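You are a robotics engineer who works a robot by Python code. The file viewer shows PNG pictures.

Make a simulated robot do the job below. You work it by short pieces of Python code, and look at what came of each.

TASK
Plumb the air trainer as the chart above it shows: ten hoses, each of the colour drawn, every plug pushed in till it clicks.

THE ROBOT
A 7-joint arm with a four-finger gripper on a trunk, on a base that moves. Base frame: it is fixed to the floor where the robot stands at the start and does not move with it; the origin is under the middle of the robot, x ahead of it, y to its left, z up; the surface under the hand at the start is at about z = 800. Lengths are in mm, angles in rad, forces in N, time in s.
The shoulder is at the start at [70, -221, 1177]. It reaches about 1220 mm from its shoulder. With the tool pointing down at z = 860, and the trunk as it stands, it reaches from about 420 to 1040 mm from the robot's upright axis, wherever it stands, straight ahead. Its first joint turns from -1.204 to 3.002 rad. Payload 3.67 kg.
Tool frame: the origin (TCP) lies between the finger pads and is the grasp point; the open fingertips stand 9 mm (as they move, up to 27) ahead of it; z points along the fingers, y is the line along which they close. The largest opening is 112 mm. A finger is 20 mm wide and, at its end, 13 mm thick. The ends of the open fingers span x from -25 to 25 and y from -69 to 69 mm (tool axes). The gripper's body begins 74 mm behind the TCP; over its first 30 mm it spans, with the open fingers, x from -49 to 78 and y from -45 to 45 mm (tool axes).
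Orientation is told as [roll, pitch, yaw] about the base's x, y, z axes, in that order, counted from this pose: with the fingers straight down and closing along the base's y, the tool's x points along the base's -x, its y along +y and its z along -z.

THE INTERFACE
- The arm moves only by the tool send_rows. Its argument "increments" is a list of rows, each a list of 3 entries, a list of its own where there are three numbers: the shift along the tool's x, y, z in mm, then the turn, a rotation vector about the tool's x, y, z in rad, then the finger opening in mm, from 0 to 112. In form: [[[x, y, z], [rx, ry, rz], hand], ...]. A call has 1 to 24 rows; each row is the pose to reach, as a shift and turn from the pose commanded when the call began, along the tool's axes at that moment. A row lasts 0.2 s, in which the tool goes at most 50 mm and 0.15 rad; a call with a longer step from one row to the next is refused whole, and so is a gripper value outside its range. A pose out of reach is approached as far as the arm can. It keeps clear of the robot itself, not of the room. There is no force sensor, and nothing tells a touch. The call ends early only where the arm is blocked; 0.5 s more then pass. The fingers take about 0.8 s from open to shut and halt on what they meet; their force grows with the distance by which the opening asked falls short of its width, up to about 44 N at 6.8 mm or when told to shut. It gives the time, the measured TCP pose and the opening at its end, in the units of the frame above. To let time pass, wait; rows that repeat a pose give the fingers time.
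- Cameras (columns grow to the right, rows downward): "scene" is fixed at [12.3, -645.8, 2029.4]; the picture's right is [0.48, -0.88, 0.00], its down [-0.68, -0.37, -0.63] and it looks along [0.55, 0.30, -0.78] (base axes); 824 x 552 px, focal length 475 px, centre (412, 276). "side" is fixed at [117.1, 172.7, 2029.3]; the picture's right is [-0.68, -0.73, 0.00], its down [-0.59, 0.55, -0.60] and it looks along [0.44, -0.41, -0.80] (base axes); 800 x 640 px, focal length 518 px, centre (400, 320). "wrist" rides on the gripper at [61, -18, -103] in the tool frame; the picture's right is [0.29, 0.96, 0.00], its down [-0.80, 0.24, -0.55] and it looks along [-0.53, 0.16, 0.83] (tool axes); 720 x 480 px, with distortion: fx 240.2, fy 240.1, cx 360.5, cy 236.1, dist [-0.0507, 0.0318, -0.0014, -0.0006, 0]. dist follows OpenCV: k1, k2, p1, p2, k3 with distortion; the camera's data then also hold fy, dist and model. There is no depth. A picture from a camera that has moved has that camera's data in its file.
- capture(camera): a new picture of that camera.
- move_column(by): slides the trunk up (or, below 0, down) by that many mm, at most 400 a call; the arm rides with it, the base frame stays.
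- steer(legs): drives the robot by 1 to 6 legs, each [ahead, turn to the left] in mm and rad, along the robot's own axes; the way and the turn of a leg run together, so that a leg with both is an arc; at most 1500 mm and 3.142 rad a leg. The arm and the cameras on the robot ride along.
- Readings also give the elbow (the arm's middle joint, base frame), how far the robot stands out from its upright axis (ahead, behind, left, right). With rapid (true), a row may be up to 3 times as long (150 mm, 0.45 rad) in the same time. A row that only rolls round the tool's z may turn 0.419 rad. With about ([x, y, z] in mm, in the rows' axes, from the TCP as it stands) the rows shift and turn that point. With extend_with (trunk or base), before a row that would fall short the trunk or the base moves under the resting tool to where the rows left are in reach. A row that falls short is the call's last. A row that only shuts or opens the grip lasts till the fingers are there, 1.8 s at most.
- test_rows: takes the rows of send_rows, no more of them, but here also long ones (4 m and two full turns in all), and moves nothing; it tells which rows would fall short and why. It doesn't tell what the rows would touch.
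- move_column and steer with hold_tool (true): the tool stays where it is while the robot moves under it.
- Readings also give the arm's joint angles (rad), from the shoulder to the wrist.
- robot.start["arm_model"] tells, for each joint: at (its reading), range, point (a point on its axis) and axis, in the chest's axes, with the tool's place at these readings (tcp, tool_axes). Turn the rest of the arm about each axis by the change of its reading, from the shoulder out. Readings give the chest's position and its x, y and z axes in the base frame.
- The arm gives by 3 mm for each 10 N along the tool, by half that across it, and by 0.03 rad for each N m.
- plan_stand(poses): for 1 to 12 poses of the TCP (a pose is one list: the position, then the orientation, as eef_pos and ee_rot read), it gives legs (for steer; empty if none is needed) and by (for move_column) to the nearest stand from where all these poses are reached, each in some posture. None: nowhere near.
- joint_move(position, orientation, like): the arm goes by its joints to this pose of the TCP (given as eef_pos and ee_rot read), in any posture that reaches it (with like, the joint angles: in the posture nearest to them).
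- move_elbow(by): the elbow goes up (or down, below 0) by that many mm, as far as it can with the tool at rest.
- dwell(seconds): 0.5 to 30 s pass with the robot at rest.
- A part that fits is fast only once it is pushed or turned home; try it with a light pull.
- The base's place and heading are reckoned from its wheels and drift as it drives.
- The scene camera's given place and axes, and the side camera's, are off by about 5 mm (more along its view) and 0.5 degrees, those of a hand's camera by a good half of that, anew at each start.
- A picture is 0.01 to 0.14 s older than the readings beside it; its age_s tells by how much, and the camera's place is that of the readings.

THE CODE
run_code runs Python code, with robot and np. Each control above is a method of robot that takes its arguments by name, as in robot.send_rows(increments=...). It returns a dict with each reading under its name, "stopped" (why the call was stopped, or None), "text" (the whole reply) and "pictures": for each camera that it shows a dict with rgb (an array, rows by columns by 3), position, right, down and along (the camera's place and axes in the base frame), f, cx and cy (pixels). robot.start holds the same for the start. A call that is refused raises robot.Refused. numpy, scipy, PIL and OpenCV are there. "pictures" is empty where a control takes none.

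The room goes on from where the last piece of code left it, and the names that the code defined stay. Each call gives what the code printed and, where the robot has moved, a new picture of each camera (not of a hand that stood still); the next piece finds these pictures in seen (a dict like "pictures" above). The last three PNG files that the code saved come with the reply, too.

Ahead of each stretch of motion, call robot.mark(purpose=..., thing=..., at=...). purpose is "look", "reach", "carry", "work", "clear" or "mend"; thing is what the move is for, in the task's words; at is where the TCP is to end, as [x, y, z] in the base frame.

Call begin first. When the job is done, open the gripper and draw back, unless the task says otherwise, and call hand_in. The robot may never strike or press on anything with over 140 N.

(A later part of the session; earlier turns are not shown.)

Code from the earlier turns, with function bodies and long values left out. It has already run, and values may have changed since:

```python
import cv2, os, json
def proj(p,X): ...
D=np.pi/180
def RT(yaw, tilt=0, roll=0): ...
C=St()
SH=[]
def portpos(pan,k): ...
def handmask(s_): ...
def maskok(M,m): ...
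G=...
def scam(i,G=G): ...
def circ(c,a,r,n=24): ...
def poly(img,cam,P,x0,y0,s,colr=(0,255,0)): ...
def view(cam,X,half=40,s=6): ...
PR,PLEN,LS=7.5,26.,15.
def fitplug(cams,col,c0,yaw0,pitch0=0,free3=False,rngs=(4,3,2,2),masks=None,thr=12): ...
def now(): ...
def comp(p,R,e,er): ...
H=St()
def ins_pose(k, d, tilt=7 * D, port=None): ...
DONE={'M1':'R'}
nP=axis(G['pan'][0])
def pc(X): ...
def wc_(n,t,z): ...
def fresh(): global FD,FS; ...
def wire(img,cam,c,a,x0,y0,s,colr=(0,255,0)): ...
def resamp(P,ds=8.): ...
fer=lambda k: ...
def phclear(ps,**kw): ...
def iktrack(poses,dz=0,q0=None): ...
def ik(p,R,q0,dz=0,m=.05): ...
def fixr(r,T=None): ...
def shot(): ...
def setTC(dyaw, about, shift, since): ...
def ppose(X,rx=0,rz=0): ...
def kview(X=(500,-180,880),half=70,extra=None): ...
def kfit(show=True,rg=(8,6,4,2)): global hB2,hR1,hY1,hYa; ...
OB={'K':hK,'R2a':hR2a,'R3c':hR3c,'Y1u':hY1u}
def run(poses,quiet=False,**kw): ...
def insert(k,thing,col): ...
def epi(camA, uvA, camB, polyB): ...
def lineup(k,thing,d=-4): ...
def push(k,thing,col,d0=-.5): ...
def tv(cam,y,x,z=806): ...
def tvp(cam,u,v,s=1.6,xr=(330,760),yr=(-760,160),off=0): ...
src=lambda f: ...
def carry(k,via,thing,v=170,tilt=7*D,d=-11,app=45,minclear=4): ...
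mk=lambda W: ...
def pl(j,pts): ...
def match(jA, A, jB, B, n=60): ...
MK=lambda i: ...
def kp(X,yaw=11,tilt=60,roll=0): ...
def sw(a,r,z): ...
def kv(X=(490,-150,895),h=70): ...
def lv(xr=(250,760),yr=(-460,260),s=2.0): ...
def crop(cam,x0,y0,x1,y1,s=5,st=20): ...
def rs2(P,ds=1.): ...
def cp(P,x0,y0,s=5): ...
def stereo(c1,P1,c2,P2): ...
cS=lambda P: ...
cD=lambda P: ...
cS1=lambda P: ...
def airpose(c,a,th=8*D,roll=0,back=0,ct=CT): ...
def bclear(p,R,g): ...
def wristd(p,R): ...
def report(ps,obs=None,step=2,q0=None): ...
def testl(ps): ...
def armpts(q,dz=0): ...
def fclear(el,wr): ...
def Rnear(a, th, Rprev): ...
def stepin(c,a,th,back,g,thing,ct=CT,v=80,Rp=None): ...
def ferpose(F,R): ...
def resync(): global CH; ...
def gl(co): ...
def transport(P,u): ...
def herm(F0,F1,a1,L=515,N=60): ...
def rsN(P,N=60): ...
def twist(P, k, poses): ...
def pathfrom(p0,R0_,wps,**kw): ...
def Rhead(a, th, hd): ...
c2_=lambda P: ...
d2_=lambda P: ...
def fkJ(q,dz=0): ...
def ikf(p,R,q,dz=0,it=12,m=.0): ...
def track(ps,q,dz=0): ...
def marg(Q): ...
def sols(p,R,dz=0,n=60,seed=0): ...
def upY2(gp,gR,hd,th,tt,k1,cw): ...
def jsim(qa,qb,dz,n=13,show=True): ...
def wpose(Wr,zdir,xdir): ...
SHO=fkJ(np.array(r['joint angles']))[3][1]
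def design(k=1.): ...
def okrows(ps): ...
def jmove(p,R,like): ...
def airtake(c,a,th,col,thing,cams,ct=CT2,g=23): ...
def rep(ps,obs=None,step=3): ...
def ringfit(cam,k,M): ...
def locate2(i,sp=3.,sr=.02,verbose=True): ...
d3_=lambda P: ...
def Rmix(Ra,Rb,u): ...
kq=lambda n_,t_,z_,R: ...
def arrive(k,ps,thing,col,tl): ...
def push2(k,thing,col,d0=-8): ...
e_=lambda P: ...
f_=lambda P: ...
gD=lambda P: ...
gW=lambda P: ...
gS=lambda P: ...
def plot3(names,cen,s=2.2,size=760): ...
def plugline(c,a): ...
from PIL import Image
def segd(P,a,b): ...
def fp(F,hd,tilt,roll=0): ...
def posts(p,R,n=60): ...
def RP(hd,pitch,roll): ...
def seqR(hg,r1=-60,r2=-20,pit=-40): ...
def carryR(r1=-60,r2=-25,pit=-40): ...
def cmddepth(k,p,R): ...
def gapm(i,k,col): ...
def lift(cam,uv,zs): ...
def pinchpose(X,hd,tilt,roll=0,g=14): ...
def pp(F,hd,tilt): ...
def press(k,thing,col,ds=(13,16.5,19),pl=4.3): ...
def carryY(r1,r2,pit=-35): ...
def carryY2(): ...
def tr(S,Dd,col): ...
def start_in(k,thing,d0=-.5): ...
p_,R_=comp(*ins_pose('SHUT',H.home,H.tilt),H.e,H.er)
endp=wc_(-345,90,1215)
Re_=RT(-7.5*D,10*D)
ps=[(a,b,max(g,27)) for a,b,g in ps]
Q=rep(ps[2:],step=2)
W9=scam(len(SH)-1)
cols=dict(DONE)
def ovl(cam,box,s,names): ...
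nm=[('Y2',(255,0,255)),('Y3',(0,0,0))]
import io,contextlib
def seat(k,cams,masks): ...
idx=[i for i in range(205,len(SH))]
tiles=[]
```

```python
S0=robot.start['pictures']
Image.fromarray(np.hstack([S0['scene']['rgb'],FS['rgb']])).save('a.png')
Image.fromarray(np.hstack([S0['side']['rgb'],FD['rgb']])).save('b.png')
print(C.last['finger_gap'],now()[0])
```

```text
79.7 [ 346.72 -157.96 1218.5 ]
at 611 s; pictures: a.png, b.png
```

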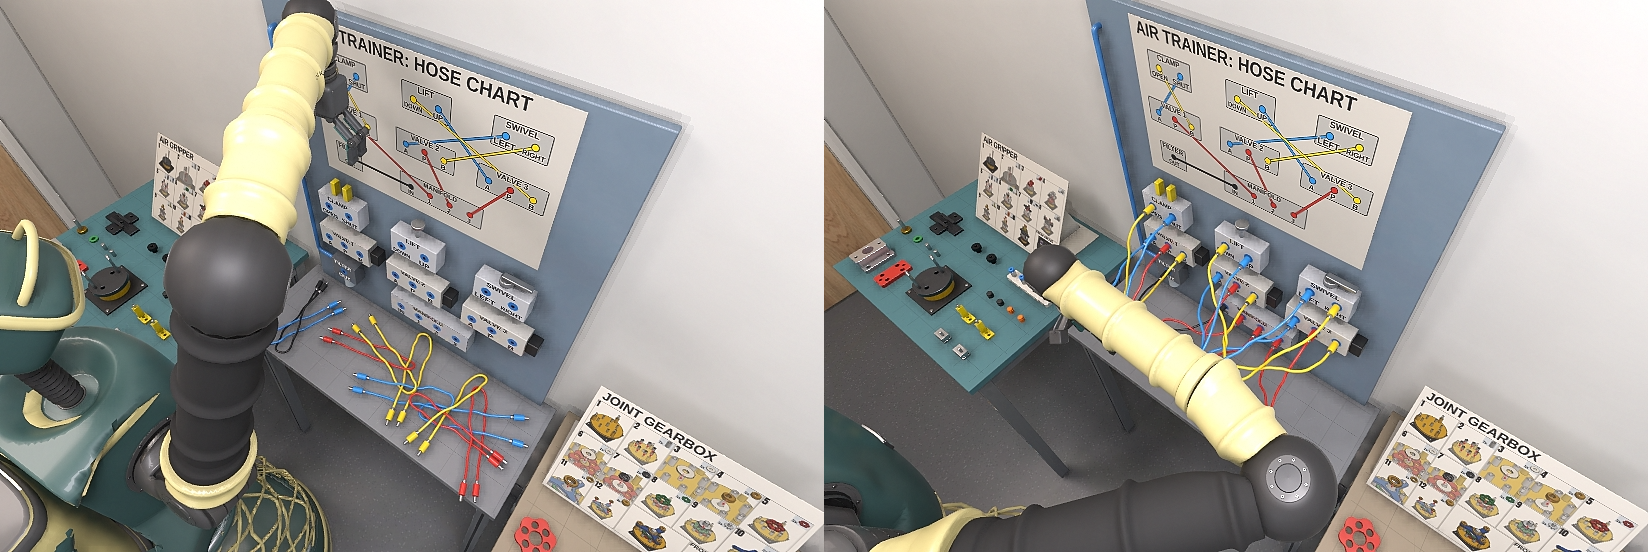

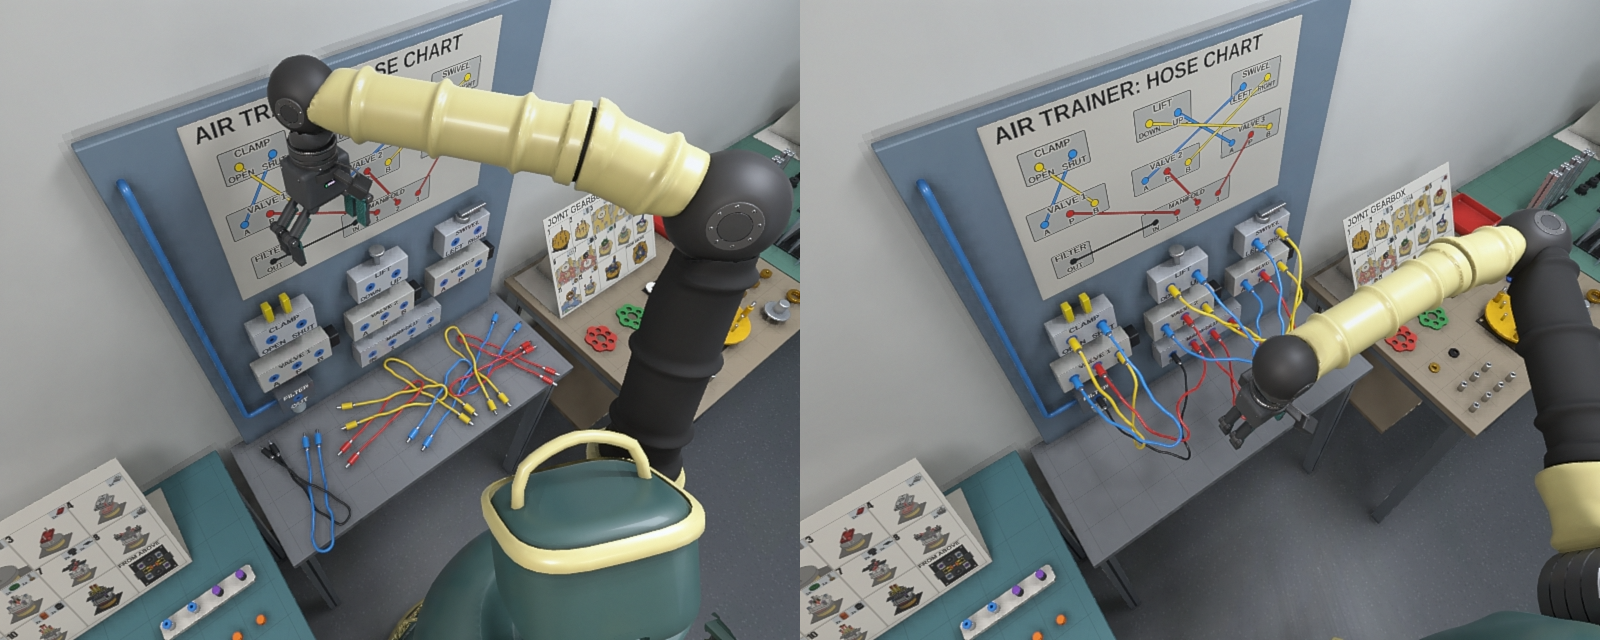

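Request:
hand_in()

```text
Handed in.
```

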